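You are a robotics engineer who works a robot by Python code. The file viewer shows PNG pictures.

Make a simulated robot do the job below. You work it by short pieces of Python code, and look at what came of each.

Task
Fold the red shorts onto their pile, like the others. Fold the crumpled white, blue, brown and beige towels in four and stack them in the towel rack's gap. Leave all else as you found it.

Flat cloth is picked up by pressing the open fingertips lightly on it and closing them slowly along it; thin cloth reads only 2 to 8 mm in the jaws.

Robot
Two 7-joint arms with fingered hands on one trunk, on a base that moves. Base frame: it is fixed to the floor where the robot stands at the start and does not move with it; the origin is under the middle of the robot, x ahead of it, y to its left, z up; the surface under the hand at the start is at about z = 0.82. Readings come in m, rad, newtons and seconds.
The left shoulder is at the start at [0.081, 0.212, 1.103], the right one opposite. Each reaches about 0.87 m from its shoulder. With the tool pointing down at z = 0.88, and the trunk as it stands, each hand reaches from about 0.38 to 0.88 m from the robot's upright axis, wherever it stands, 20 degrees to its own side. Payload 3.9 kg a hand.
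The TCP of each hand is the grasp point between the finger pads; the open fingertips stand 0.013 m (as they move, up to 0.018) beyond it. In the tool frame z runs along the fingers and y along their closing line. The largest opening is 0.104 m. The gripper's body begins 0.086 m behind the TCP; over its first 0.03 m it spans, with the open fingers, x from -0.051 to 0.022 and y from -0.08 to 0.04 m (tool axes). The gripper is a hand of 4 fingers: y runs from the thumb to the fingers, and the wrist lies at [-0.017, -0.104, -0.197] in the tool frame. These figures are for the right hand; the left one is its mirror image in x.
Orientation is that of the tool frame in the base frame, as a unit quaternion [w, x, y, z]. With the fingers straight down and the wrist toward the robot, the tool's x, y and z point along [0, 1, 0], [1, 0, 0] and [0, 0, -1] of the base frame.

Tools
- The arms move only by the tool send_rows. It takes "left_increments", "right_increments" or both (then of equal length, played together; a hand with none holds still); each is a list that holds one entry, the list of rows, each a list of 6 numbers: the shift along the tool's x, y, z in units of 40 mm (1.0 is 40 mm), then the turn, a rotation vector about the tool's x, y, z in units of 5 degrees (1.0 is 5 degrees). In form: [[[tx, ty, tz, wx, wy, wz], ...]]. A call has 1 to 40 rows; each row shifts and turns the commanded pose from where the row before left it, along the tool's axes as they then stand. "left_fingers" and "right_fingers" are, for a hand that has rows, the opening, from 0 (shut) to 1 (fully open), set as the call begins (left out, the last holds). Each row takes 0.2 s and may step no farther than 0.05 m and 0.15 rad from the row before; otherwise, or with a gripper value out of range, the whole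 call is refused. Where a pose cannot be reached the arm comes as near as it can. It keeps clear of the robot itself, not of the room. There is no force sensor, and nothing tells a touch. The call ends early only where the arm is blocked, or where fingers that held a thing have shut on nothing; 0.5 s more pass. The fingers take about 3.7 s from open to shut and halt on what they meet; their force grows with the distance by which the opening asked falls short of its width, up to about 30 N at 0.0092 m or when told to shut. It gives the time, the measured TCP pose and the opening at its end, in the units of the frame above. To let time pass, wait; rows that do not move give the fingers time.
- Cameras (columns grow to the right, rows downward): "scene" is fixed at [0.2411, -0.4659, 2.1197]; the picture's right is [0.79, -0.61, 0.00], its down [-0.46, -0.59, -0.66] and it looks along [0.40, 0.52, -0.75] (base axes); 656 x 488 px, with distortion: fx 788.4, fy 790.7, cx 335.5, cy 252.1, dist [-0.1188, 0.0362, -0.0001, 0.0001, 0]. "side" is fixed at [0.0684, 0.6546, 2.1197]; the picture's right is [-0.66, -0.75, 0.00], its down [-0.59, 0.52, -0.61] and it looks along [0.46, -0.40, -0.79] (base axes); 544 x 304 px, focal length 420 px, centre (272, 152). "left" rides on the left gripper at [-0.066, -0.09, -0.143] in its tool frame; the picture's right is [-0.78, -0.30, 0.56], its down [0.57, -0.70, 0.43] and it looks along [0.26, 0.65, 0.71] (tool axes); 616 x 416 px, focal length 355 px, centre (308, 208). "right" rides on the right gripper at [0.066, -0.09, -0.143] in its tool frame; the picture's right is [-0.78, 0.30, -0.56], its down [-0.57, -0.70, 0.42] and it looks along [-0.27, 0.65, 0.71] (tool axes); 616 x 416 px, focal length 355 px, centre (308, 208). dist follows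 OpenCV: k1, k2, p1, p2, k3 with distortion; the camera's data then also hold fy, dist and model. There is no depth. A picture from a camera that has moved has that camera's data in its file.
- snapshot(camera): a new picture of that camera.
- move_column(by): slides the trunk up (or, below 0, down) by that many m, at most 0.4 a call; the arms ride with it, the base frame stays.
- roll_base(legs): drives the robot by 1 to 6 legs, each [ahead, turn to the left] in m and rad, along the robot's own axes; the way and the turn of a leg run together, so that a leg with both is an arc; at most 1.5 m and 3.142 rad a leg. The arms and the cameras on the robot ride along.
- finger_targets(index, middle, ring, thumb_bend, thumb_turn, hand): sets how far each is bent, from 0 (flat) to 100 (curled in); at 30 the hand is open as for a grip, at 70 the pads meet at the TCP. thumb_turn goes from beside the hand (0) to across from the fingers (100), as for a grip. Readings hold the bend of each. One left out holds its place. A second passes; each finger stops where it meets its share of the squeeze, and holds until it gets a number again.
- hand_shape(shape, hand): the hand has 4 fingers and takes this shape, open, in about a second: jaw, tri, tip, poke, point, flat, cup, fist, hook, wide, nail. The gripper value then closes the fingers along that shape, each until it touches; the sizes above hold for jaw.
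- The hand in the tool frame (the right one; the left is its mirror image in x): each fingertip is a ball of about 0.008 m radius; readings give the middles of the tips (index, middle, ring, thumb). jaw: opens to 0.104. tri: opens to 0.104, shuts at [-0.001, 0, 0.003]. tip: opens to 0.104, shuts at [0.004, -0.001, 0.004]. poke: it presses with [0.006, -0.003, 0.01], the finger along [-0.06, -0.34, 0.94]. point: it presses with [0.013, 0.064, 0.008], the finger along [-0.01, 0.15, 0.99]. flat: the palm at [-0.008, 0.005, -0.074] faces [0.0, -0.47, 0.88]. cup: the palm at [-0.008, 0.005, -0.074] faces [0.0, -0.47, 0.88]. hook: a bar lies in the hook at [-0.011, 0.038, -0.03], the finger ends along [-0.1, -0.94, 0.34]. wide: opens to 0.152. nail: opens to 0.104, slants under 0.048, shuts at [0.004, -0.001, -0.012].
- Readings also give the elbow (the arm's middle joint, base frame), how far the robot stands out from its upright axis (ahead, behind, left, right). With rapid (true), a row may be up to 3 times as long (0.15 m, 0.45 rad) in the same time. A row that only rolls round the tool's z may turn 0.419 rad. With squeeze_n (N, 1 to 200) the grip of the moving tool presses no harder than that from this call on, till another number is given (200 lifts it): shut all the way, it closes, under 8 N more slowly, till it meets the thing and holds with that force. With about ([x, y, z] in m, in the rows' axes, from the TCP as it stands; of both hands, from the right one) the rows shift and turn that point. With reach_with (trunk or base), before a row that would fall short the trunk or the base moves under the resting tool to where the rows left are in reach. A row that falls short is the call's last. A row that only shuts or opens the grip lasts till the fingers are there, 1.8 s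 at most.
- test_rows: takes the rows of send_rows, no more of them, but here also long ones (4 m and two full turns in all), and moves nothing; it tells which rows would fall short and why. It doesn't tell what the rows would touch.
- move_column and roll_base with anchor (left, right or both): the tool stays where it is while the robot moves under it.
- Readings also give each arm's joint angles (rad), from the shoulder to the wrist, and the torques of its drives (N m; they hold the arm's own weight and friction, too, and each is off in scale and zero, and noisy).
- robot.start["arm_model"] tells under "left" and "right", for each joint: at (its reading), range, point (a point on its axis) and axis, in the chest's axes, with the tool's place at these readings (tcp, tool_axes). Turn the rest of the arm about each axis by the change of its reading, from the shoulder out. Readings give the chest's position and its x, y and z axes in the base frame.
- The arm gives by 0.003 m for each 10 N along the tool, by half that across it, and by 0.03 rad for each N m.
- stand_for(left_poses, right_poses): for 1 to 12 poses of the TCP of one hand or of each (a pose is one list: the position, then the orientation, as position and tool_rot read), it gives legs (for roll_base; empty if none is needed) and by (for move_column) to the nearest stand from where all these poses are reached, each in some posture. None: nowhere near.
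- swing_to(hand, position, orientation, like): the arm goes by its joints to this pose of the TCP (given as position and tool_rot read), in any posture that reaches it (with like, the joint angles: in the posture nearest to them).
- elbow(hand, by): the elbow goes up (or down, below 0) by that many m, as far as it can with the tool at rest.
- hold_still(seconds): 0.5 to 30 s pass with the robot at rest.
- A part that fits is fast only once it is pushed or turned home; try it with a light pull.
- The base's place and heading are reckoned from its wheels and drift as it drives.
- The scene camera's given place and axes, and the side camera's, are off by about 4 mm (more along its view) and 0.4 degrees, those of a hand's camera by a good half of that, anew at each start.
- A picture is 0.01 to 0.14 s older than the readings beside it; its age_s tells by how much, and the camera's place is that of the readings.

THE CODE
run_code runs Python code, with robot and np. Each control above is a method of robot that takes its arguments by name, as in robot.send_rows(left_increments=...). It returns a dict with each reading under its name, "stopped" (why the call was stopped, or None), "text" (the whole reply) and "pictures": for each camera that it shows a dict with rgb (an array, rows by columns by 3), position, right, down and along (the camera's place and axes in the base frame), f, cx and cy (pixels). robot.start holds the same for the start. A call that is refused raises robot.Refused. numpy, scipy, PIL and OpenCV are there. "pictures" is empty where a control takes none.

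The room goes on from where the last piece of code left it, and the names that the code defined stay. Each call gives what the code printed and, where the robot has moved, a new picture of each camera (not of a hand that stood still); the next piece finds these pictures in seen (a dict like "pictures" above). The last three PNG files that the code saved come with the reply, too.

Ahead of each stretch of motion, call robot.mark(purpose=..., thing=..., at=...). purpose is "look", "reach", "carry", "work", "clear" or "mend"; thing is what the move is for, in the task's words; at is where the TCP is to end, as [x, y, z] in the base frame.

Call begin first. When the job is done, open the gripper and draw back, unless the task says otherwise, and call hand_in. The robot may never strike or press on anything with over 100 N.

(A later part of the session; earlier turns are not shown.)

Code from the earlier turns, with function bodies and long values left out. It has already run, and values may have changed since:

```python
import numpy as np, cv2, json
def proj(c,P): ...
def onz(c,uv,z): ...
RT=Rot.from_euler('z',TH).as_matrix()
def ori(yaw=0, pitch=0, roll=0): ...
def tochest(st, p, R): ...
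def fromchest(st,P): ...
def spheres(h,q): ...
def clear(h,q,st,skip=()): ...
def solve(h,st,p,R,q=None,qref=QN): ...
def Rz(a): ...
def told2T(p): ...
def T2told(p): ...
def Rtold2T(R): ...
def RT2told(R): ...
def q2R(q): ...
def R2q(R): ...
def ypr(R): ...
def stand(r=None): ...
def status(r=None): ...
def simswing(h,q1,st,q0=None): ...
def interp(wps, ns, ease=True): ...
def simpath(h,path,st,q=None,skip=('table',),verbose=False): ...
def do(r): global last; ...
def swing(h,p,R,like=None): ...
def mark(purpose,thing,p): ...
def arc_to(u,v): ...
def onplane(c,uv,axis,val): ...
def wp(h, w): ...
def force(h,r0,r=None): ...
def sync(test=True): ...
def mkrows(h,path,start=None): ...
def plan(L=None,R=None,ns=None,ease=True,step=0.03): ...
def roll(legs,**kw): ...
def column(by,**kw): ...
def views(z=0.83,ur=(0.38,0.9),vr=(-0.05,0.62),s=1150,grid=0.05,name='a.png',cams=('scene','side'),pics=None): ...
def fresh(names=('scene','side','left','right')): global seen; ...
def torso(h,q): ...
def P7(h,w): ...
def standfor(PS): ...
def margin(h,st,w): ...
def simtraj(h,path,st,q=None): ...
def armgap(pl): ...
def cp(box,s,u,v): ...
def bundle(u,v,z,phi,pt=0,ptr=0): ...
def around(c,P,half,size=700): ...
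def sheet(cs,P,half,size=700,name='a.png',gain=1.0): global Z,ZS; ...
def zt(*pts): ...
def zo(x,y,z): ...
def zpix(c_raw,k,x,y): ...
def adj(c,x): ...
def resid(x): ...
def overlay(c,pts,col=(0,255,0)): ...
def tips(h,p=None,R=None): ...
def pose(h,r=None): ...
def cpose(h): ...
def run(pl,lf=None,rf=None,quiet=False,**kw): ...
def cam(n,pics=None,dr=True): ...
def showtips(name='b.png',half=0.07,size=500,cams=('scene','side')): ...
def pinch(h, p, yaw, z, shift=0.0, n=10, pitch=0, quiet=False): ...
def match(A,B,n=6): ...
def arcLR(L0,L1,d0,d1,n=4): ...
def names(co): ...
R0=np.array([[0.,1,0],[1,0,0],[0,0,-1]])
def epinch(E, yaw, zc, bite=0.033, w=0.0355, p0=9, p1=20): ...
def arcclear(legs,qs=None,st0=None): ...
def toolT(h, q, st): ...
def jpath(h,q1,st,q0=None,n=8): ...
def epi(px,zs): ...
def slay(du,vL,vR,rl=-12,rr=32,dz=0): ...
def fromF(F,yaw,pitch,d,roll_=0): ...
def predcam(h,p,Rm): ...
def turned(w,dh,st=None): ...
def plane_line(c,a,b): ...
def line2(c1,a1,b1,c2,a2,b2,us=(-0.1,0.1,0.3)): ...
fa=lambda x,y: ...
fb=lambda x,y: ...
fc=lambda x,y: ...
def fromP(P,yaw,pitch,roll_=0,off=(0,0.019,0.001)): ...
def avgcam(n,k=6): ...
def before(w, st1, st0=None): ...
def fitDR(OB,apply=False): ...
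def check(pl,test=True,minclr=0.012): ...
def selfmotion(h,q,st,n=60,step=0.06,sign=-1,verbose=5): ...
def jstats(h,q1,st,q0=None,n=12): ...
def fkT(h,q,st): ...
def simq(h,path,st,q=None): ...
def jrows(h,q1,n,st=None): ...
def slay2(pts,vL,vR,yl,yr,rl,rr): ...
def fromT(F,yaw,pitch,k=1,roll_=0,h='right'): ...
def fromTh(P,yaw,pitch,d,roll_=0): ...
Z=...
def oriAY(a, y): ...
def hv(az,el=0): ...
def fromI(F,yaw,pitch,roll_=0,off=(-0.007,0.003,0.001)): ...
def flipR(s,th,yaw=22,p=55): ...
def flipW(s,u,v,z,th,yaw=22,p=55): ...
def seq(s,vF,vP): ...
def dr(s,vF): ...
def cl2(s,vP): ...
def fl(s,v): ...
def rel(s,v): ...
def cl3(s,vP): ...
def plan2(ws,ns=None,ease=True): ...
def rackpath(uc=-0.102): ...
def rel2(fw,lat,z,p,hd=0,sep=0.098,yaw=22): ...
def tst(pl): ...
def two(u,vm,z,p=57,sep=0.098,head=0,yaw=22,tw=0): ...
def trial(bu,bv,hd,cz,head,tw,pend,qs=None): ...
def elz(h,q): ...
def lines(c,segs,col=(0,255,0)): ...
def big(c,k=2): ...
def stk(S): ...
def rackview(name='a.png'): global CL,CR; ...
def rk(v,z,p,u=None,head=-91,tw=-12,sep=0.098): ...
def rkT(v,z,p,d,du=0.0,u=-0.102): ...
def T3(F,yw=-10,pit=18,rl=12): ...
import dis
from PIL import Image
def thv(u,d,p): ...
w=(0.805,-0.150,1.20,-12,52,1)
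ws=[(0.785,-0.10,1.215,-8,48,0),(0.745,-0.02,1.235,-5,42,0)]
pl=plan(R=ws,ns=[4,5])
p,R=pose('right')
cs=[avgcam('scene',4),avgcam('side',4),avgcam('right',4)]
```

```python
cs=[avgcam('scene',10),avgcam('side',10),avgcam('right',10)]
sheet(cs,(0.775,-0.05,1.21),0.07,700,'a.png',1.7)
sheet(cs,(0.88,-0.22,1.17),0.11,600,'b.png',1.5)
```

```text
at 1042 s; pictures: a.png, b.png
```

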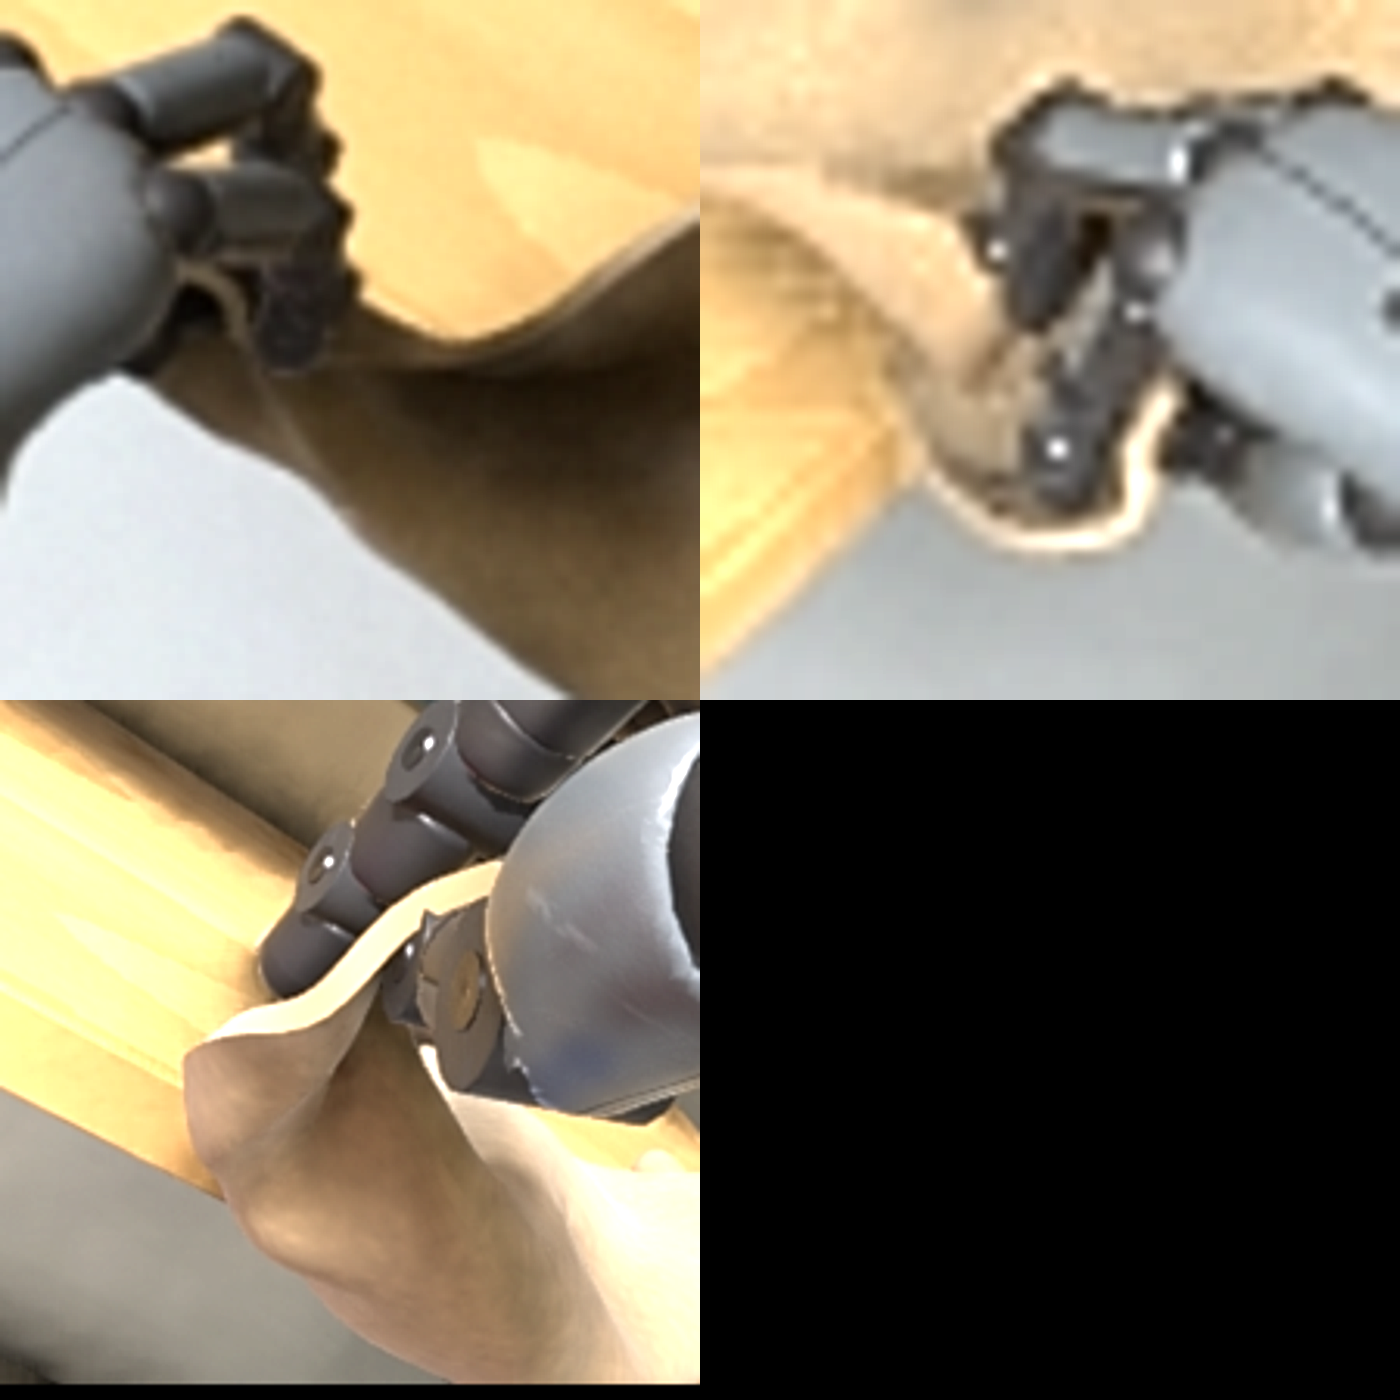

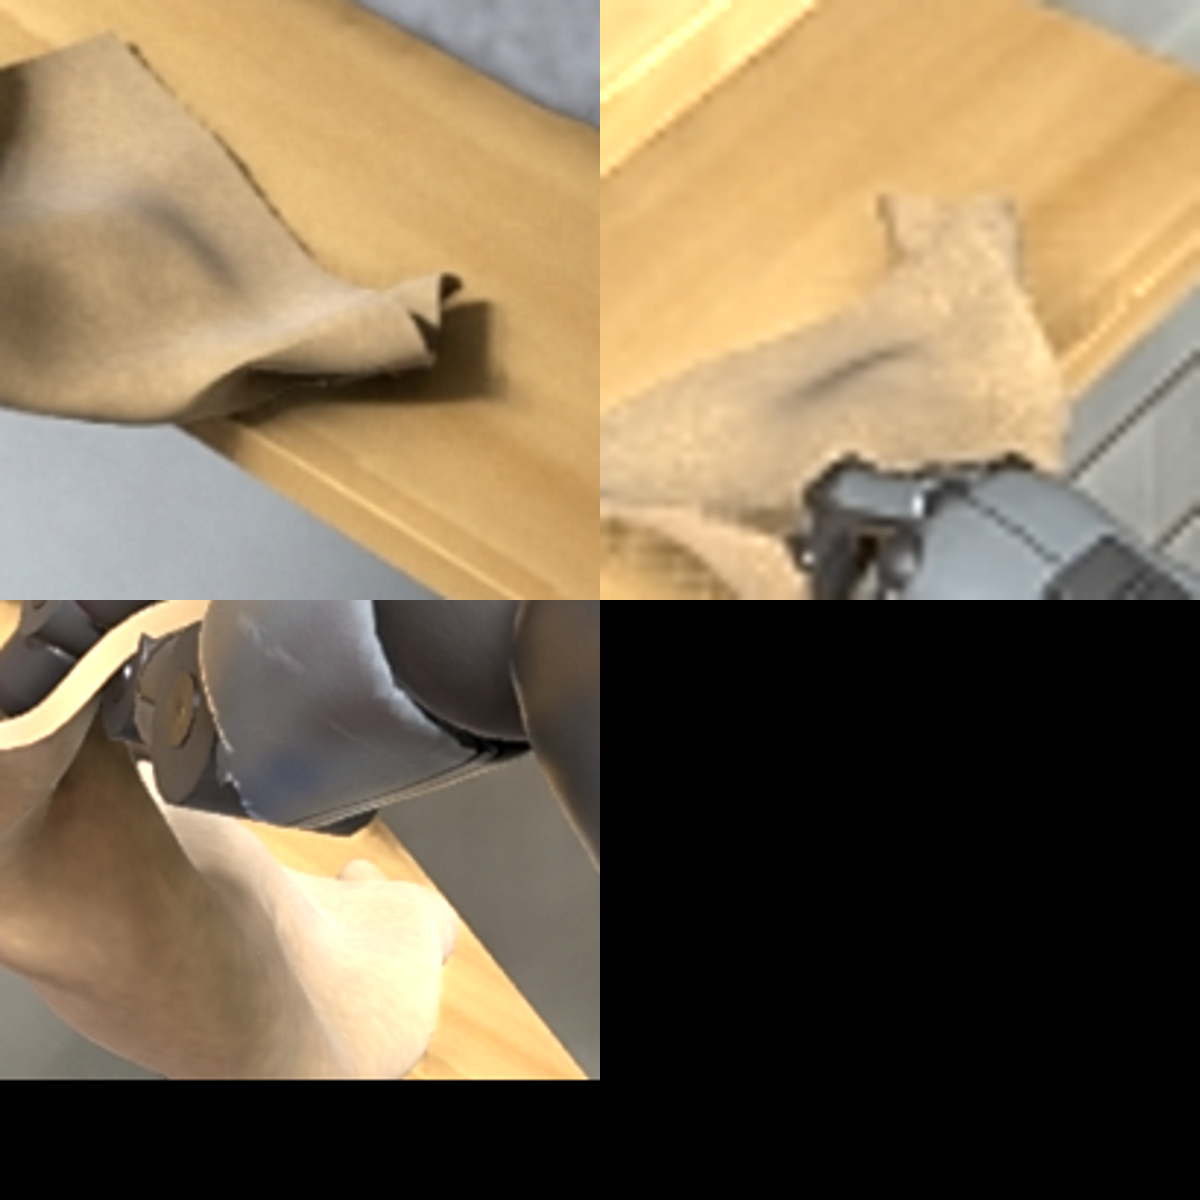

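```python
ws=[(0.69,0.055,1.255,0,33,0),(0.63,0.14,1.255,5,22,0)]
pl=plan(R=ws,ns=[6,7]); check(pl,test=False)
r=run(pl)
robot.hold_still(seconds=0.8)
p,R=pose('right'); print((tips('right')-p)@R)
fresh()
cs=[avgcam('scene',4),avgcam('side',4),avgcam('right',4),avgcam('left',4)]
sheet(cs,(0.63,0.14,1.1),0.2,600,'a.png',1.3)
```

```text
right 13 rows; max step 0.018 0.037 [ 1.59  1.23 -1.19  2.34  0.87 -1.39  1.49] err 0.0001 clr 0.11 ('sock', 18, 4)
arm gap 0.218 12 [13, 21]
t 1045.0 stopped None
  right [0.628 0.141 1.256] err [-1.6  0.6  1.2] ypr [ 4.8 22.2  0.1] w 0.0059 bend [72, 55, 67, 72] q [ 1.6  1.2 -1.2  2.3  0.9 -1.4  1.5] clr 0.128 sock
[[ 0.006 -0.002  0.002]
 [-0.011  0.028  0.004]
 [-0.029  0.011  0.   ]
 [-0.009  0.009 -0.004]]
at 1049 s; pictures: scene, right, side, a.png
```

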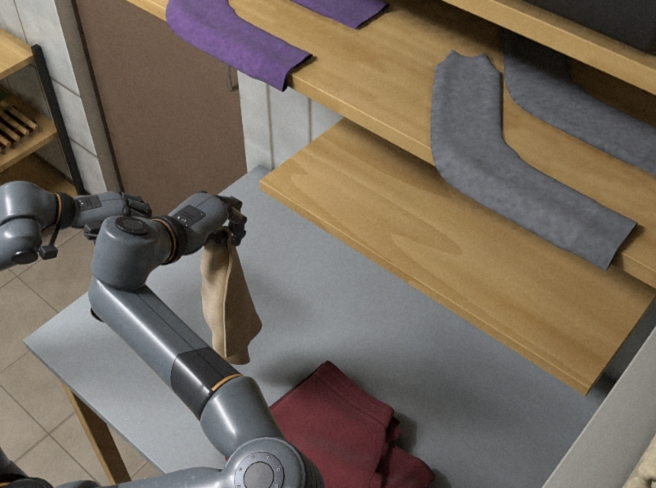

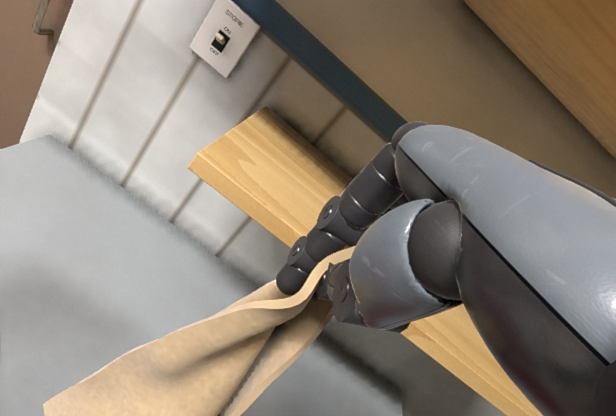

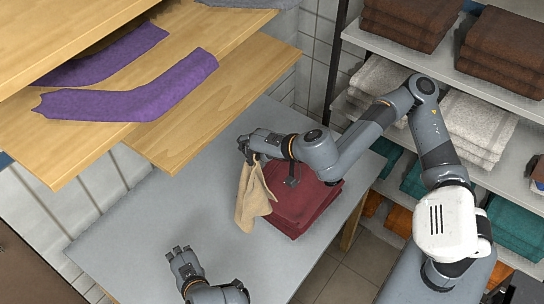

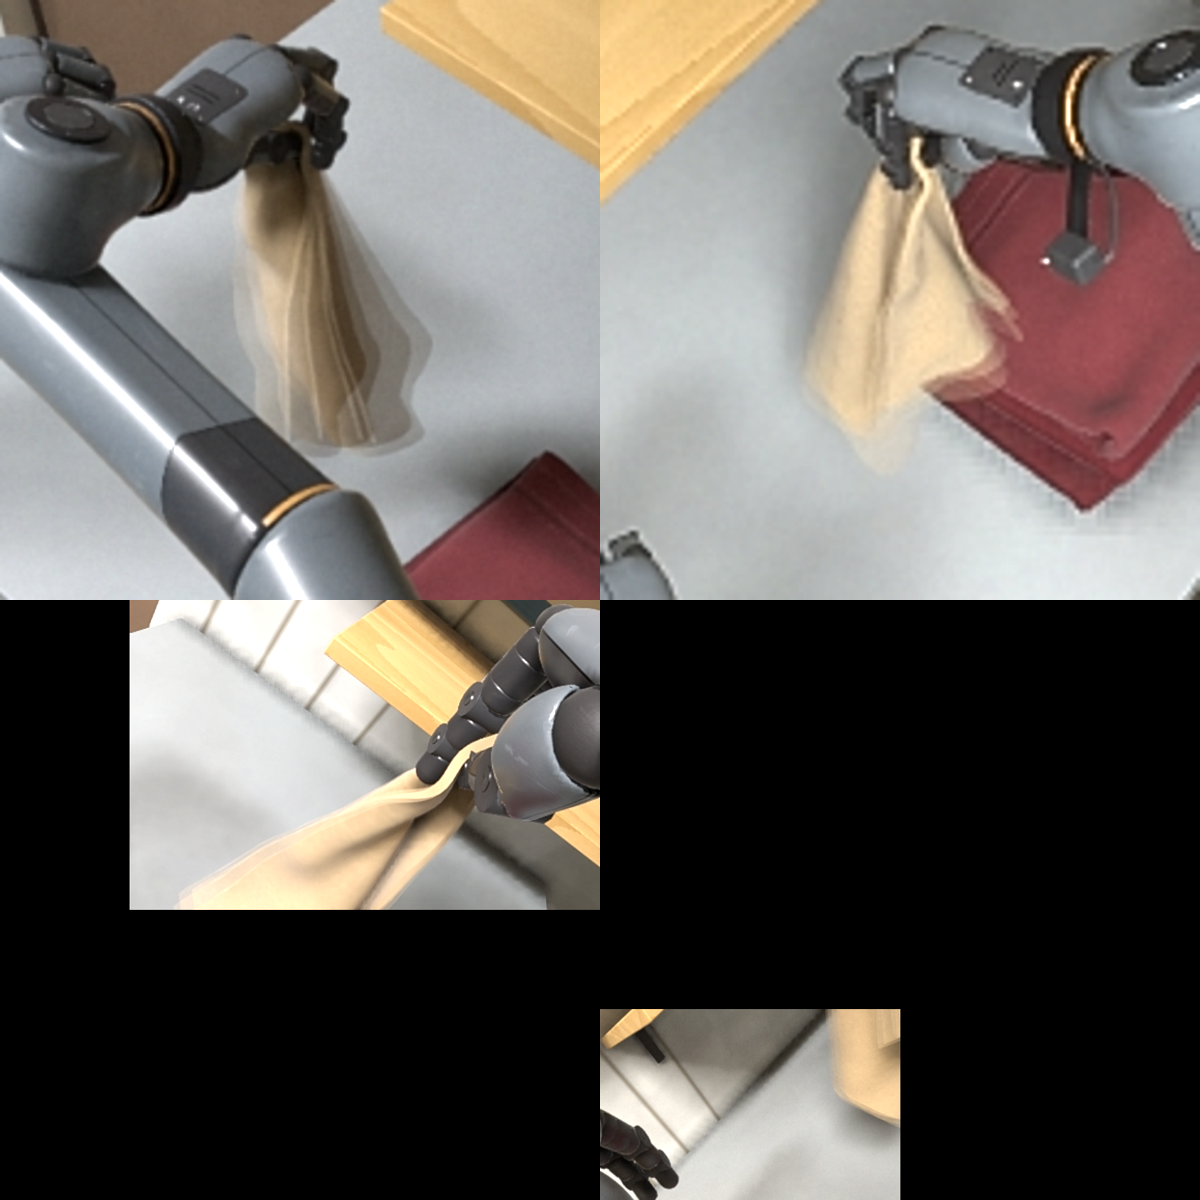

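```python
r=robot.hold_still(seconds=6)
print({k:v for k,v in r.items() if 'elbow' in k})
fresh()
cs=[cam('scene'),cam('side'),cam('right'),cam('left')]
sheet(cs,(0.63,0.14,1.1),0.17,700,'a.png',1.2)
```

```text
{'left_elbow': [0.0791, 0.6529, 1.067], 'right_elbow': [0.3981, -0.1611, 1.3478]}
at 1059 s; pictures: scene, side, a.png
```

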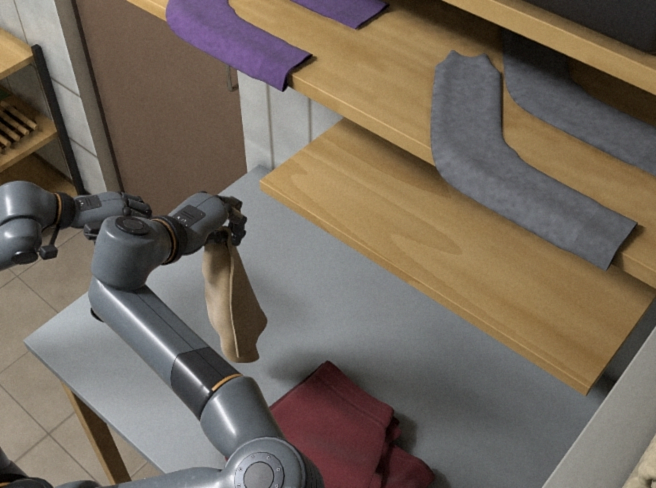

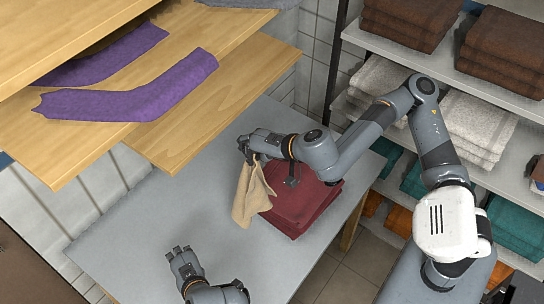

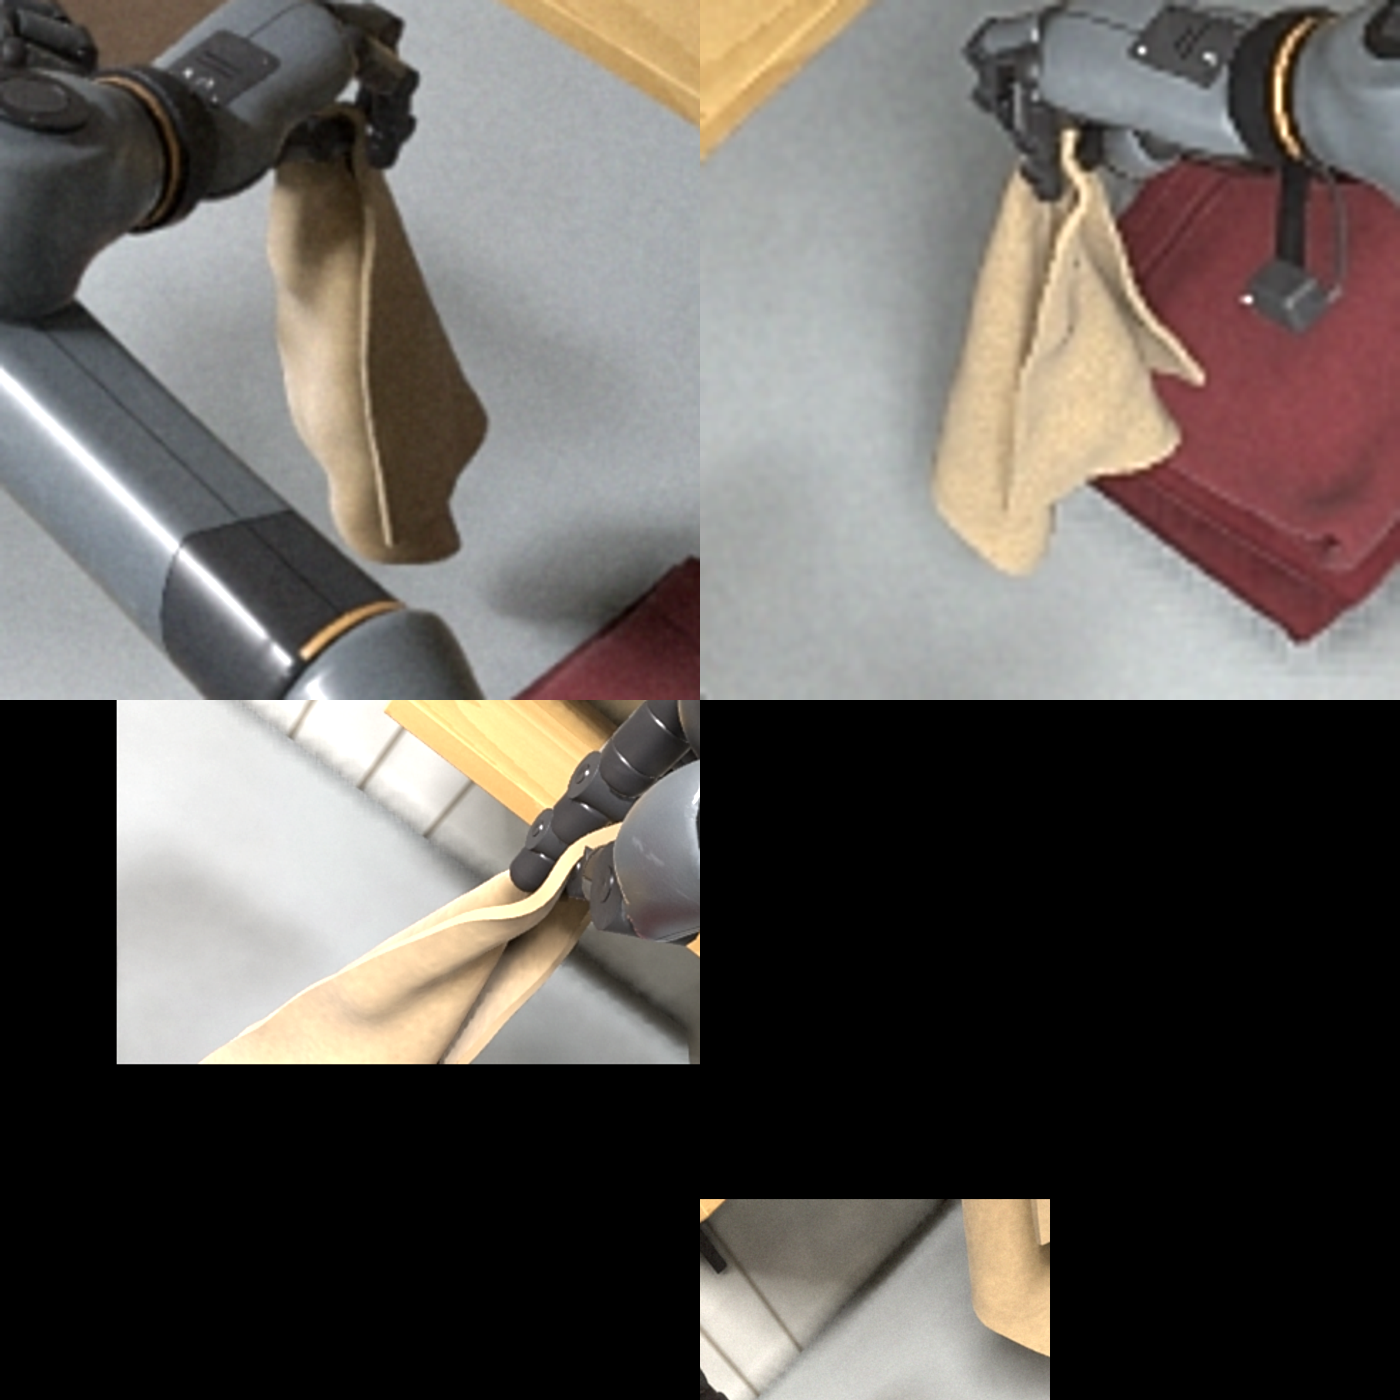

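```python
print('D',zt((1008,512),(1042,1243)))
print('B',zt((1200,382),(390,545)))
print('far lobe',zt((935,490),(975,1310)), zt((935,490),(487,425)))
print('C?',zt((1020,575),(455,550)))
print('near lobe',zt((1180,440),(335,520)),zt((1180,440),(290,400)))
fresh()
cs=[cam('scene'),cam('side'),cam('right'),cam('left')]
sheet(cs,(0.63,0.14,1.1),0.17,700,'a.png',1.2)
Image.fromarray(np.hstack([seen['right']['rgb'],seen['left']['rgb']])).save('b.png')
```

```text
D (array([0.624, 0.19 , 1.028]), array([0.001, 0.001]))
B (array([0.588, 0.08 , 1.041]), array([0., 0.]))
far lobe (array([0.685, 0.18 , 0.972]), array([0., 0.])) (array([0.717, 0.159, 0.922]), array([0.011, 0.011]))
C? (array([0.672, 0.147, 0.858]), array([0.012, 0.012]))
near lobe (array([0.579, 0.112, 1.039]), array([0.002, 0.002])) (array([0.571, 0.139, 1.103]), array([0.016, 0.016]))
at 1059 s; pictures: a.png, b.png
```

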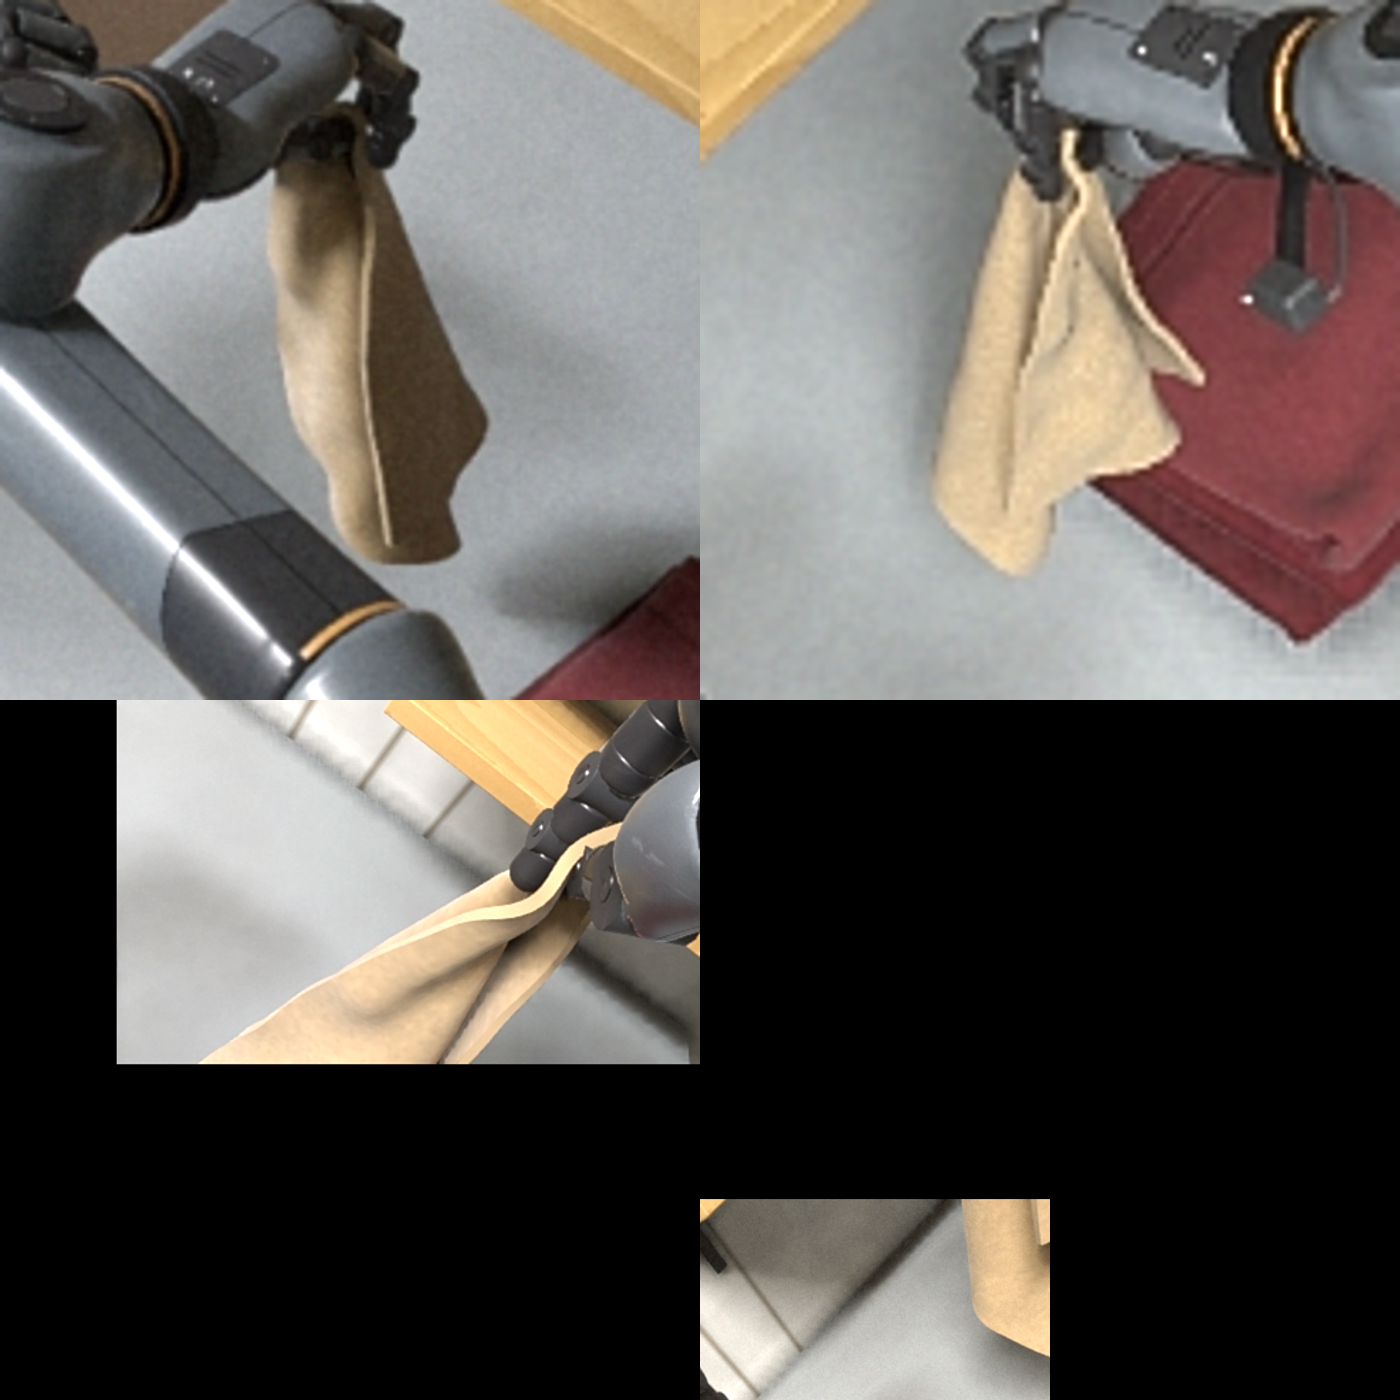

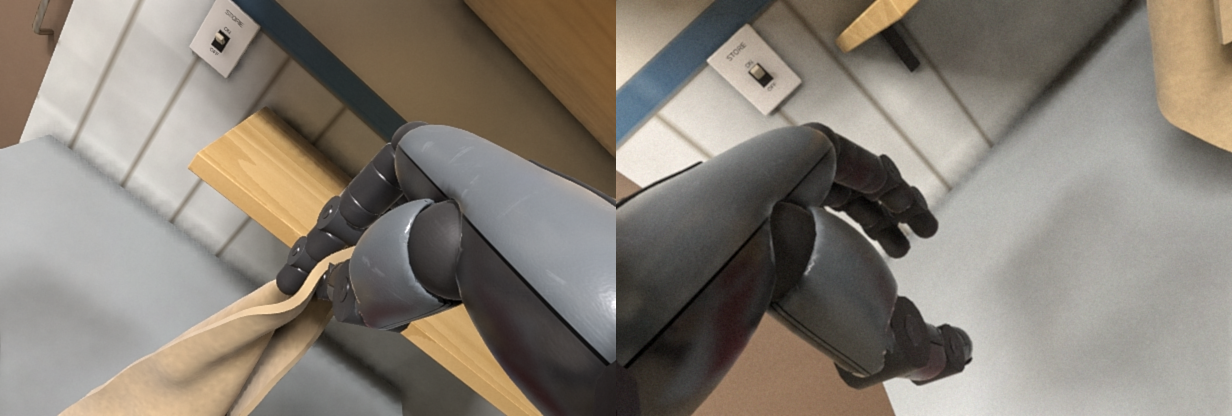

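```python
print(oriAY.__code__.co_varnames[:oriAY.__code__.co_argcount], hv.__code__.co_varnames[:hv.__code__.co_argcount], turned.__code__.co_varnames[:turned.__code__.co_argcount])
dis.dis(hv); dis.dis(oriAY)
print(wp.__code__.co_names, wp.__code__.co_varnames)
D=np.array((0.624,0.19,1.028)); A=np.array((0.628,0.141,1.275))
# lower edge points: ray from side cam with distance constraint
cS=Z[1]
def ray(c,x,y):
    d=np.array(c['along'])+np.array(c['right'])*(x-c['cx'])/c['f']+np.array(c['down'])*(y-c['cy'])/c.get('fy',c['f']); return np.array(c['position']),d/np.linalg.norm(d)
e1=(A-D)/np.linalg.norm(A-D)
for px in [(1050,500),(1085,478),(1150,470),(1180,440)]:
    o,d=ray(cS,px[0]-700,px[1]); t=((D-o)@e1)/(d@e1); P=o+t*d; print(px,P,P-D,np.degrees(np.arctan2(*(P-D)[[1,0]])))
```

```text
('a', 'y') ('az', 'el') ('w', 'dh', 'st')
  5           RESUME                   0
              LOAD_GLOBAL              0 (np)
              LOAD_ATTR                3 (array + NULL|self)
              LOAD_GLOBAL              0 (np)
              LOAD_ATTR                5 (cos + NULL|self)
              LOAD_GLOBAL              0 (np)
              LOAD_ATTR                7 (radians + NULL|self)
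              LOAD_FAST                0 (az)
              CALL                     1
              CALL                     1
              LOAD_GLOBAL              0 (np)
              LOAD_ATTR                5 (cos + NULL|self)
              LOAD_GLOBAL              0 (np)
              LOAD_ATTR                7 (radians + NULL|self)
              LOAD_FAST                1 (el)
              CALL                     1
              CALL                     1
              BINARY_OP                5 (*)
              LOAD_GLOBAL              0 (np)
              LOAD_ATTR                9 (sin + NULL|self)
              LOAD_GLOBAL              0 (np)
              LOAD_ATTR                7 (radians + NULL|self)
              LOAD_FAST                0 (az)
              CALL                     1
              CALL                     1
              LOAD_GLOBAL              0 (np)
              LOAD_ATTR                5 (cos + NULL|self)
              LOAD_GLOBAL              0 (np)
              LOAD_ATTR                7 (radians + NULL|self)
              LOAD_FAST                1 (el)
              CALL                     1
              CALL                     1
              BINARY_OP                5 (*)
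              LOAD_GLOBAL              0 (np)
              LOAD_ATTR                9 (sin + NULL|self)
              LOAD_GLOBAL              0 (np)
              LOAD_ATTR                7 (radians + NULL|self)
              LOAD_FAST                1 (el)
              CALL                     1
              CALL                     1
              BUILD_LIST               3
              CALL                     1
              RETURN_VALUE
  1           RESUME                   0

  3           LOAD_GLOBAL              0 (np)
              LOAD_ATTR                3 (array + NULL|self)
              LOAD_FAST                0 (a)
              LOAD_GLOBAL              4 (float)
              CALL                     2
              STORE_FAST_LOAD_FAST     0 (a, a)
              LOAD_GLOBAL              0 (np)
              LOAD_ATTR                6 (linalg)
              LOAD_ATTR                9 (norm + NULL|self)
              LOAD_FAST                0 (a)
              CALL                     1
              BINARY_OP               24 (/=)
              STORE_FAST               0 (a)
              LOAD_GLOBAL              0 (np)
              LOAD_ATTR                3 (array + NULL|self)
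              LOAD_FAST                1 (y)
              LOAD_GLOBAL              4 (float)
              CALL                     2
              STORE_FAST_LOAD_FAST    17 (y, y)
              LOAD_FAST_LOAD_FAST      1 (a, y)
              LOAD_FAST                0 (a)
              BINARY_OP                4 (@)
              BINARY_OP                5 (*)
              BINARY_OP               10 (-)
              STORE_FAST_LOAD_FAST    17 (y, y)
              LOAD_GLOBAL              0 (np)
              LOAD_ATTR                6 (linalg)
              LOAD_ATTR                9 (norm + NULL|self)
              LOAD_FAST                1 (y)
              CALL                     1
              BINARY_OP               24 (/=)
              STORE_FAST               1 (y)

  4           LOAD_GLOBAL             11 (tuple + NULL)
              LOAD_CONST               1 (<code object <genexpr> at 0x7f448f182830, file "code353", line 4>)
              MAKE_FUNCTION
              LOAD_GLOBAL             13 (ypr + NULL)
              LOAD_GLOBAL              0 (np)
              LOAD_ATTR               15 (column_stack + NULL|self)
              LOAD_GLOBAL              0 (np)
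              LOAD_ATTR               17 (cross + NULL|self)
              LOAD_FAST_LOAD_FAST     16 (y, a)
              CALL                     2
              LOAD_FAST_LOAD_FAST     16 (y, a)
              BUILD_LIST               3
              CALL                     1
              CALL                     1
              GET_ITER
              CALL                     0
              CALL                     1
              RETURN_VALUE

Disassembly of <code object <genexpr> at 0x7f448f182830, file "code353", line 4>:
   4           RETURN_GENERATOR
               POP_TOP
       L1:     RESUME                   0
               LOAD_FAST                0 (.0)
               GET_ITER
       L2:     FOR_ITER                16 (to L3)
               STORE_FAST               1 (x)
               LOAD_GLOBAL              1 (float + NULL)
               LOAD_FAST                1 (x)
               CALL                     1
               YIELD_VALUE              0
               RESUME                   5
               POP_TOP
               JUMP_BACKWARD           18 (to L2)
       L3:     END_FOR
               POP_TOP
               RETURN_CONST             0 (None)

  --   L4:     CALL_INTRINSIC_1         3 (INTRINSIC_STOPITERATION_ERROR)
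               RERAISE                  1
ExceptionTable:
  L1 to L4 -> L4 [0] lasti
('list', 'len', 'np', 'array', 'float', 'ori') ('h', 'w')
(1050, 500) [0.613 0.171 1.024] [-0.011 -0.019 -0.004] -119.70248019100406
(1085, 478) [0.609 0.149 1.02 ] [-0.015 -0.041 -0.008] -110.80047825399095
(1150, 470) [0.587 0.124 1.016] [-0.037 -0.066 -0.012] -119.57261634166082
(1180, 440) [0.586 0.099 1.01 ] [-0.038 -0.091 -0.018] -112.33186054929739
at 1059 s; pictures: none, as the robot has not moved
```

```python
e2=hv(-118,-10); n=np.cross(e2,e1); n/=np.linalg.norm(n)
if n[0]<0: n=-n
P=D+0.025*e2+0.026*e1
a=hv(-116,-10)
o=oriAY(a,n); print(P,n,o)
pre=tuple(P-0.075*a)+o; gr=tuple(P)+o
pl=plan(L=[pre,gr],ns=[14,5]); check(pl)
```

```text
[0.613 0.163 1.049] [ 0.887 -0.451 -0.104] (-25.00622274694735, -5.617637877406734, -79.95124163549494)
left 19 rows; max step 0.018 0.146 [ 0.37  0.43 -0.31  1.82  1.59 -1.02  0.63] err 0.0 clr 0.108 ('low', 20, 13)
arm gap 0.187 18 [21, 22]
every row is in reach
at 1059 s; pictures: scene, side
```

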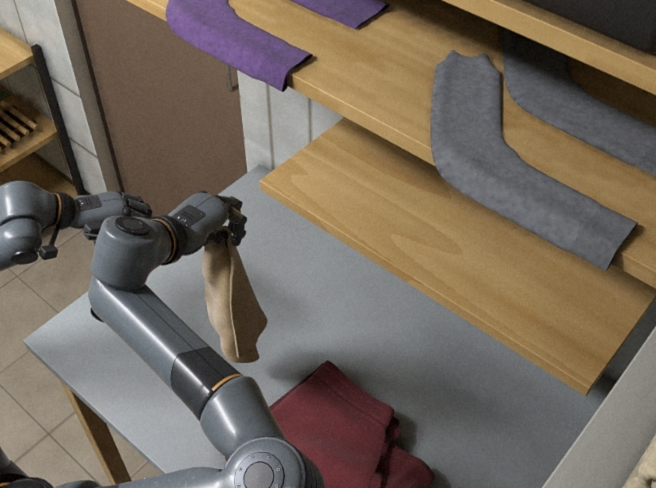

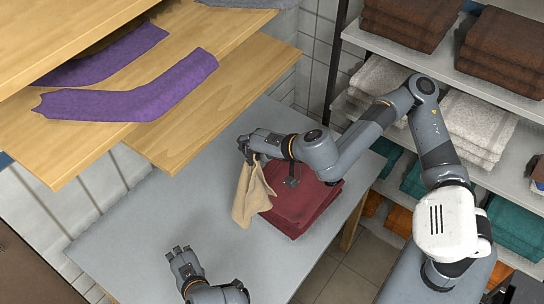

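```python
pl=plan(L=[pre],ns=[17])
mark('reach','beige towel',gr[:3])
r=run(pl,lf=0.33)
fresh()
cs=[cam('scene'),cam('side'),cam('right'),cam('left')]
sheet(cs,(0.625,0.19,1.05),0.09,700,'a.png',1.2)
print(tips('left'))
```

```text
t 1062.5 stopped None
  left [0.645 0.23  1.061] err [-0.3  0.2 -1.3] ypr [-25.2  -5.7 -80.2] w 0.0339 bend [57, 57, 56, 56] q [ 0.4  0.5 -0.2  1.6  1.7 -1.2  0.5] clr 0.103 low
[[0.666 0.214 1.067]
 [0.665 0.218 1.047]
 [0.666 0.226 1.027]
 [0.62  0.238 1.063]]
at 1062 s; pictures: scene, left, side, a.png
```

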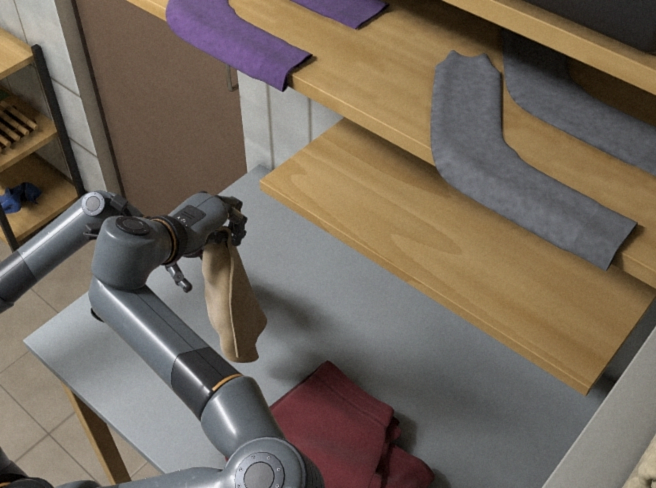

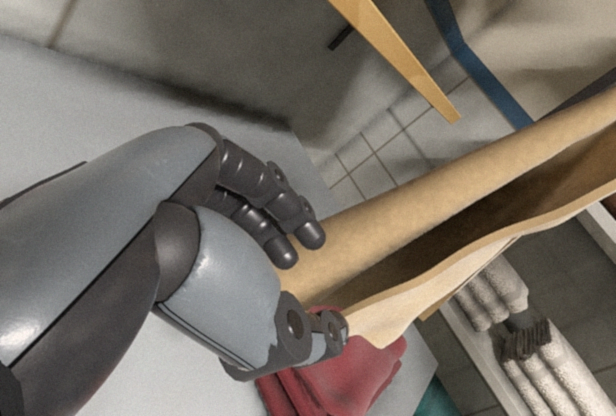

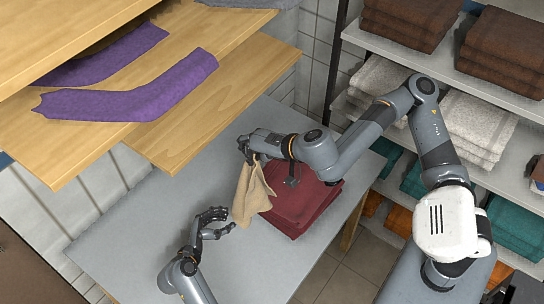

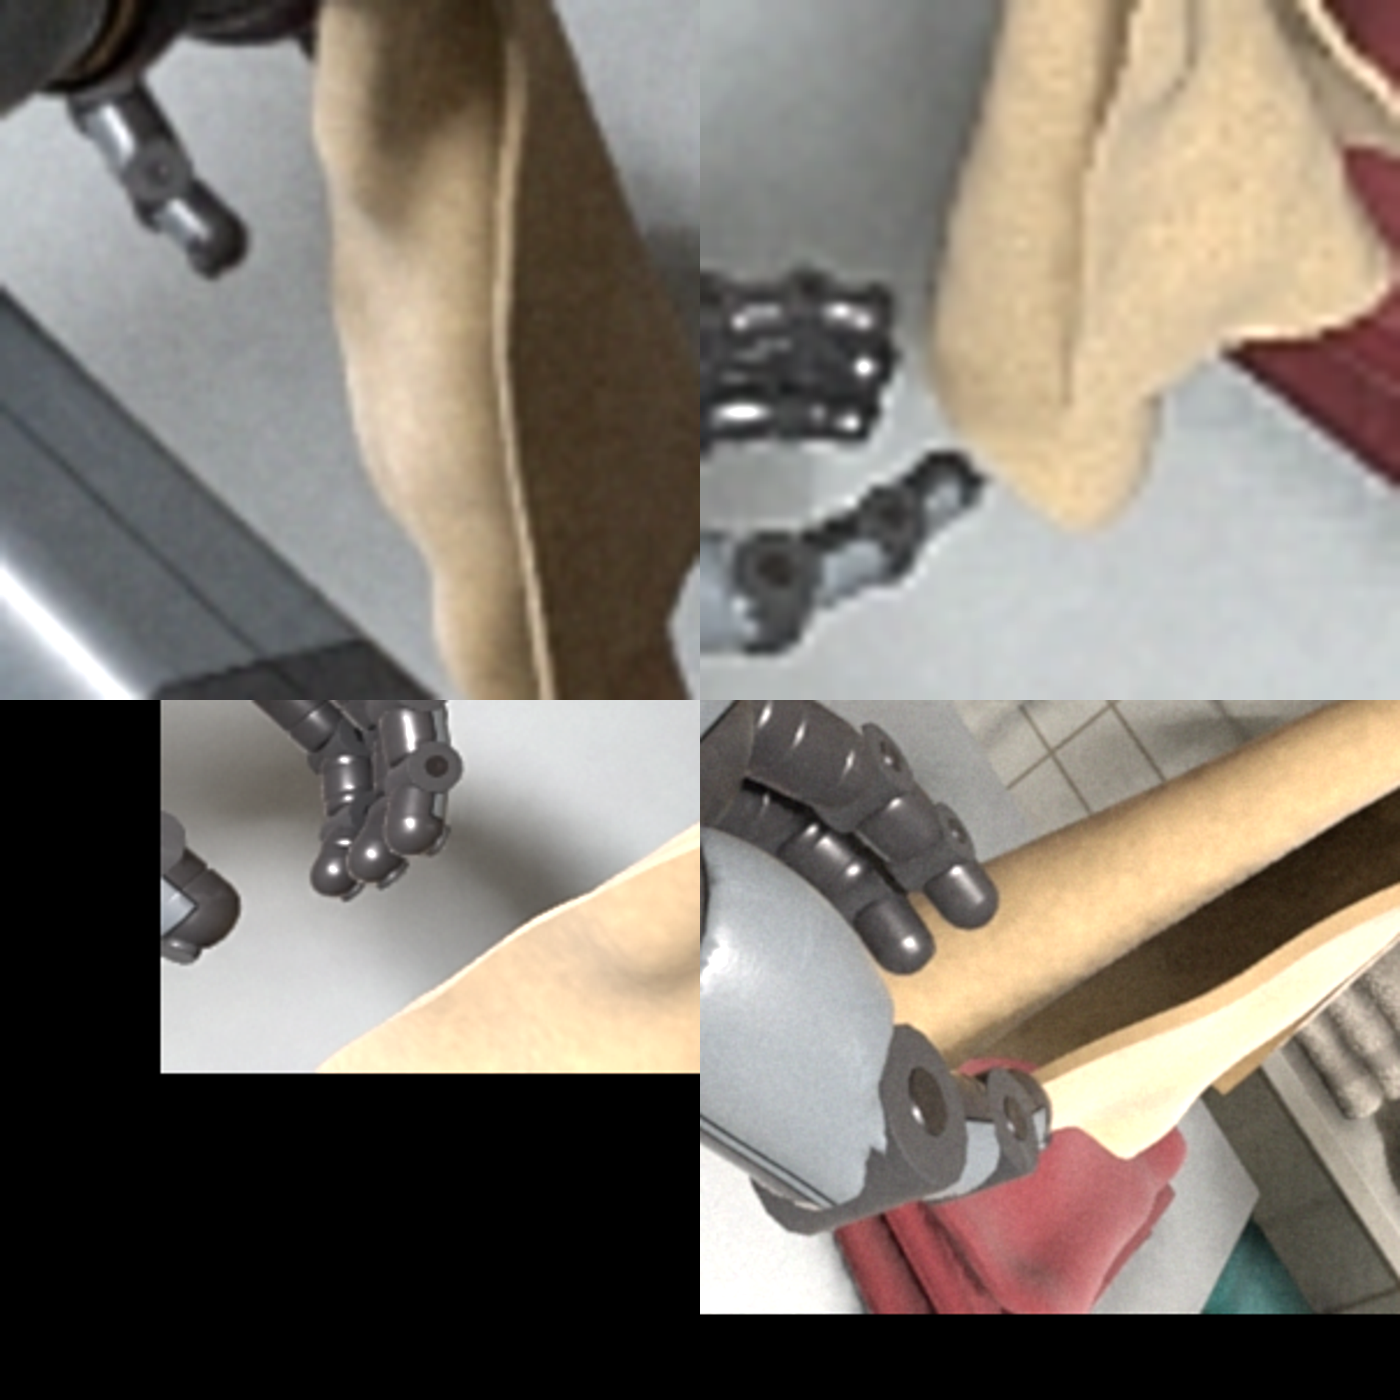

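```python
print('thumb',zt((215,240),(948,482)), zt((210,910),(948,482)), zt((215,240),(210,910)))
print('index',zt((415,828),(868,412)),zt((415,828),(868,310)))
print('D',zt((1065,402),(965,1095)))
# edge points seen in left cam vs the side cam's edge line
for pl_ in [(1045,1078),(1100,1058),(1200,1000)]:
    best=None
    for t in np.linspace(0,1,101):
        ps=(1067+(1088-1067)*t, 400+(180-400)*t)
        P_,e_=zt(ps,pl_)
        if best is None or e_[0]<best[1]: best=(P_,e_[0],ps)
    print(pl_,best)
for k,T in enumerate(tips('left')):
    print(k,[np.round(np.array(proj(c,T)).ravel()+np.array(of),0) for c,of in zip(Z,[(0,0),(700,0),(0,700),(700,700)])])
```

```text
Traceback (most recent call last):
  File "code489", line 1, in <module>
    print('thumb',zt((215,240),(948,482)), zt((210,910),(948,482)), zt((215,240),(210,910)))
                  ~~^^^^^^^^^^^^^^^^^^^^^
  File "code52", line 19, in zt
    return tri(*obs)
  File "code2", line 26, in tri
    d=ray(c,uv); M=np.eye(3)-np.outer(d,d); A+=M; b+=M@c['position']
TypeError: ray() missing 1 required positional argument: 'y'
at 1062 s; pictures: none, as the robot has not moved
```

```python
import cv2
def ray(c,uv):
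    x=(uv[0]-c['cx'])/c['f']; y=(uv[1]-c['cy'])/c.get('fy',c['f'])
    if c.get('dist') is not None:
        k=np.array(c['dist'],float)
        x,y=cv2.undistortPoints(np.array([[[x,y]]],float),np.eye(3),k).ravel()
    d=np.array(c['along'])+x*np.array(c['right'])+y*np.array(c['down'])
    return d/np.linalg.norm(d)
T=np.array((0.7,0.2,1.0))
for c in Z: 
    uv=np.array(proj(c,T)).ravel(); print(np.round(onz(c,uv,1.0),4))
print('thumb',zt((215,240),(948,482)), zt((210,910),(948,482)), zt((215,240),(210,910)))
print('index',zt((415,828),(868,412)),zt((415,828),(868,310)))
print('D',zt((1065,402),(965,1095)))
for pl_ in [(1045,1078),(1100,1058),(1200,1000)]:
    best=None
    for t in np.linspace(0,1,101):
        ps=(1067+(1088-1067)*t, 400+(180-400)*t)
        P_,e_=zt(ps,pl_)
        if best is None or e_[0]<best[1]: best=(P_,e_[0],ps)
    print(pl_,best)
for k,T in enumerate(tips('left')):
    print(k,[np.round(np.array(proj(c,T)).ravel()+np.array(of),0) for c,of in zip(Z,[(0,0),(700,0),(0,700),(700,700)])])
```

```text
[0.7 0.2 1. ]
[0.7 0.2 1. ]
[0.7 0.2 1. ]
[0.7 0.2 1. ]
thumb (array([0.623, 0.238, 1.062]), array([0., 0.])) (array([0.626, 0.238, 1.066]), array([0.003, 0.003])) (array([0.625, 0.237, 1.065]), array([0.004, 0.004]))
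index (array([0.672, 0.221, 1.046]), array([0.013, 0.013])) (array([0.669, 0.215, 1.071]), array([0.001, 0.001]))
D (array([0.629, 0.187, 1.018]), array([0.002, 0.002]))
(1045, 1078) (array([0.62 , 0.196, 1.048]), np.float64(0.0), (np.float64(1067.21), np.float64(397.8)))
(1100, 1058) (array([0.618, 0.197, 1.064]), np.float64(0.0001), (np.float64(1069.52), np.float64(373.6)))
(1200, 1000) (array([0.618, 0.192, 1.091]), np.float64(0.0001), (np.float64(1076.03), np.float64(305.4)))
Traceback (most recent call last):
  File "code490", line 22, in <module>
    for k,T in enumerate(tips('left')):
                         ~~~~^^^^^^^^
  File "code56", line 12, in tips
    if p is None: p,R=pose(h)
                      ~~~~^^^
  File "code63", line 4, in pose
    r=r or last; return told2T(np.array(r[h+'_position']))+HO[h],Rtold2T(q2R(r[h+'_tool_rot']))
                        ~~~~~~^^^^^^^^^^^^^^^^^^^^^^^^^^^^
  File "code7", line 7, in told2T
    def told2T(p): return Rz(DR['a'])@T(p)+DR['t']
                                      ~^^^
TypeError: 'numpy.ndarray' object is not callable
at 1062 s; pictures: none, as the robot has not moved
```

```python
import types
mine={'F','w','p','R','w1','w2','a','b','c','d','a2','c3','t','u','z','yw','ws','thv','pics','f','n','cs','D','A','cS','e1','e2','P','o','pre','gr','k','of','T','uv','best','ps','pl_','px','ray','r','pl','x','y'}
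def gl(co):
    s={i.argval for i in dis.get_instructions(co) if i.opname in('LOAD_GLOBAL','LOAD_NAME')}
    for k_ in co.co_consts:
        if isinstance(k_,types.CodeType): s|=gl(k_)
    return s
for nm,fn in list(globals().items()):
    if isinstance(fn,types.FunctionType) and fn.__code__.co_filename.startswith('code'):
        hit=gl(fn.__code__)&mine
        if hit: print(nm,fn.__code__.co_filename,hit)
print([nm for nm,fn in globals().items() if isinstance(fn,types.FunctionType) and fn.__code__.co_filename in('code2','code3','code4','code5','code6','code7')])
print(RT,R0)
for nm in ['T2told','Rtold2T','B']:
    if nm in globals() and callable(globals()[nm]): print(nm); dis.dis(globals()[nm])
```

```text
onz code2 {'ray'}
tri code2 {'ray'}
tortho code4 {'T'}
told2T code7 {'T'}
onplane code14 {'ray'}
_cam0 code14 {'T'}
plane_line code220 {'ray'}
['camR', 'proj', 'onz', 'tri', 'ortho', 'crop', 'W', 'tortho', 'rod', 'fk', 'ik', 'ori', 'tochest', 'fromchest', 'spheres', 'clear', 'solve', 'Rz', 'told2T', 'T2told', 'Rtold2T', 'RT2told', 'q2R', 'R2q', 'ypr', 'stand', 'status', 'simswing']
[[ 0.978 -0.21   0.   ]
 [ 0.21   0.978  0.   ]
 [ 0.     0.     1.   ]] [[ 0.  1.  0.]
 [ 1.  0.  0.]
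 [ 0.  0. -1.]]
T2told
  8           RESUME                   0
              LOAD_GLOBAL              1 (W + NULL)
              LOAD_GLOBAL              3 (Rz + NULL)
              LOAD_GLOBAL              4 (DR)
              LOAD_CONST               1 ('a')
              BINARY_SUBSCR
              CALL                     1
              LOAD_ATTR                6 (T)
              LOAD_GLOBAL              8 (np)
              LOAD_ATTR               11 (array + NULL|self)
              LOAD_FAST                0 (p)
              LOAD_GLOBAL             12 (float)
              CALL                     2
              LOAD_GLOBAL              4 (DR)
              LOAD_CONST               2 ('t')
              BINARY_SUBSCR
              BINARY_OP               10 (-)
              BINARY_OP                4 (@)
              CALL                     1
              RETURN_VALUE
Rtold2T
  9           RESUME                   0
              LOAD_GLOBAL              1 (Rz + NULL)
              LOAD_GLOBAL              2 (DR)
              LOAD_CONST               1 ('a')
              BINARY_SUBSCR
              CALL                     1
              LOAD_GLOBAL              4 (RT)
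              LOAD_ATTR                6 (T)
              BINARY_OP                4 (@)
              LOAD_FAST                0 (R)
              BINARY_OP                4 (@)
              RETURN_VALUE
at 1062 s; pictures: none, as the robot has not moved
```

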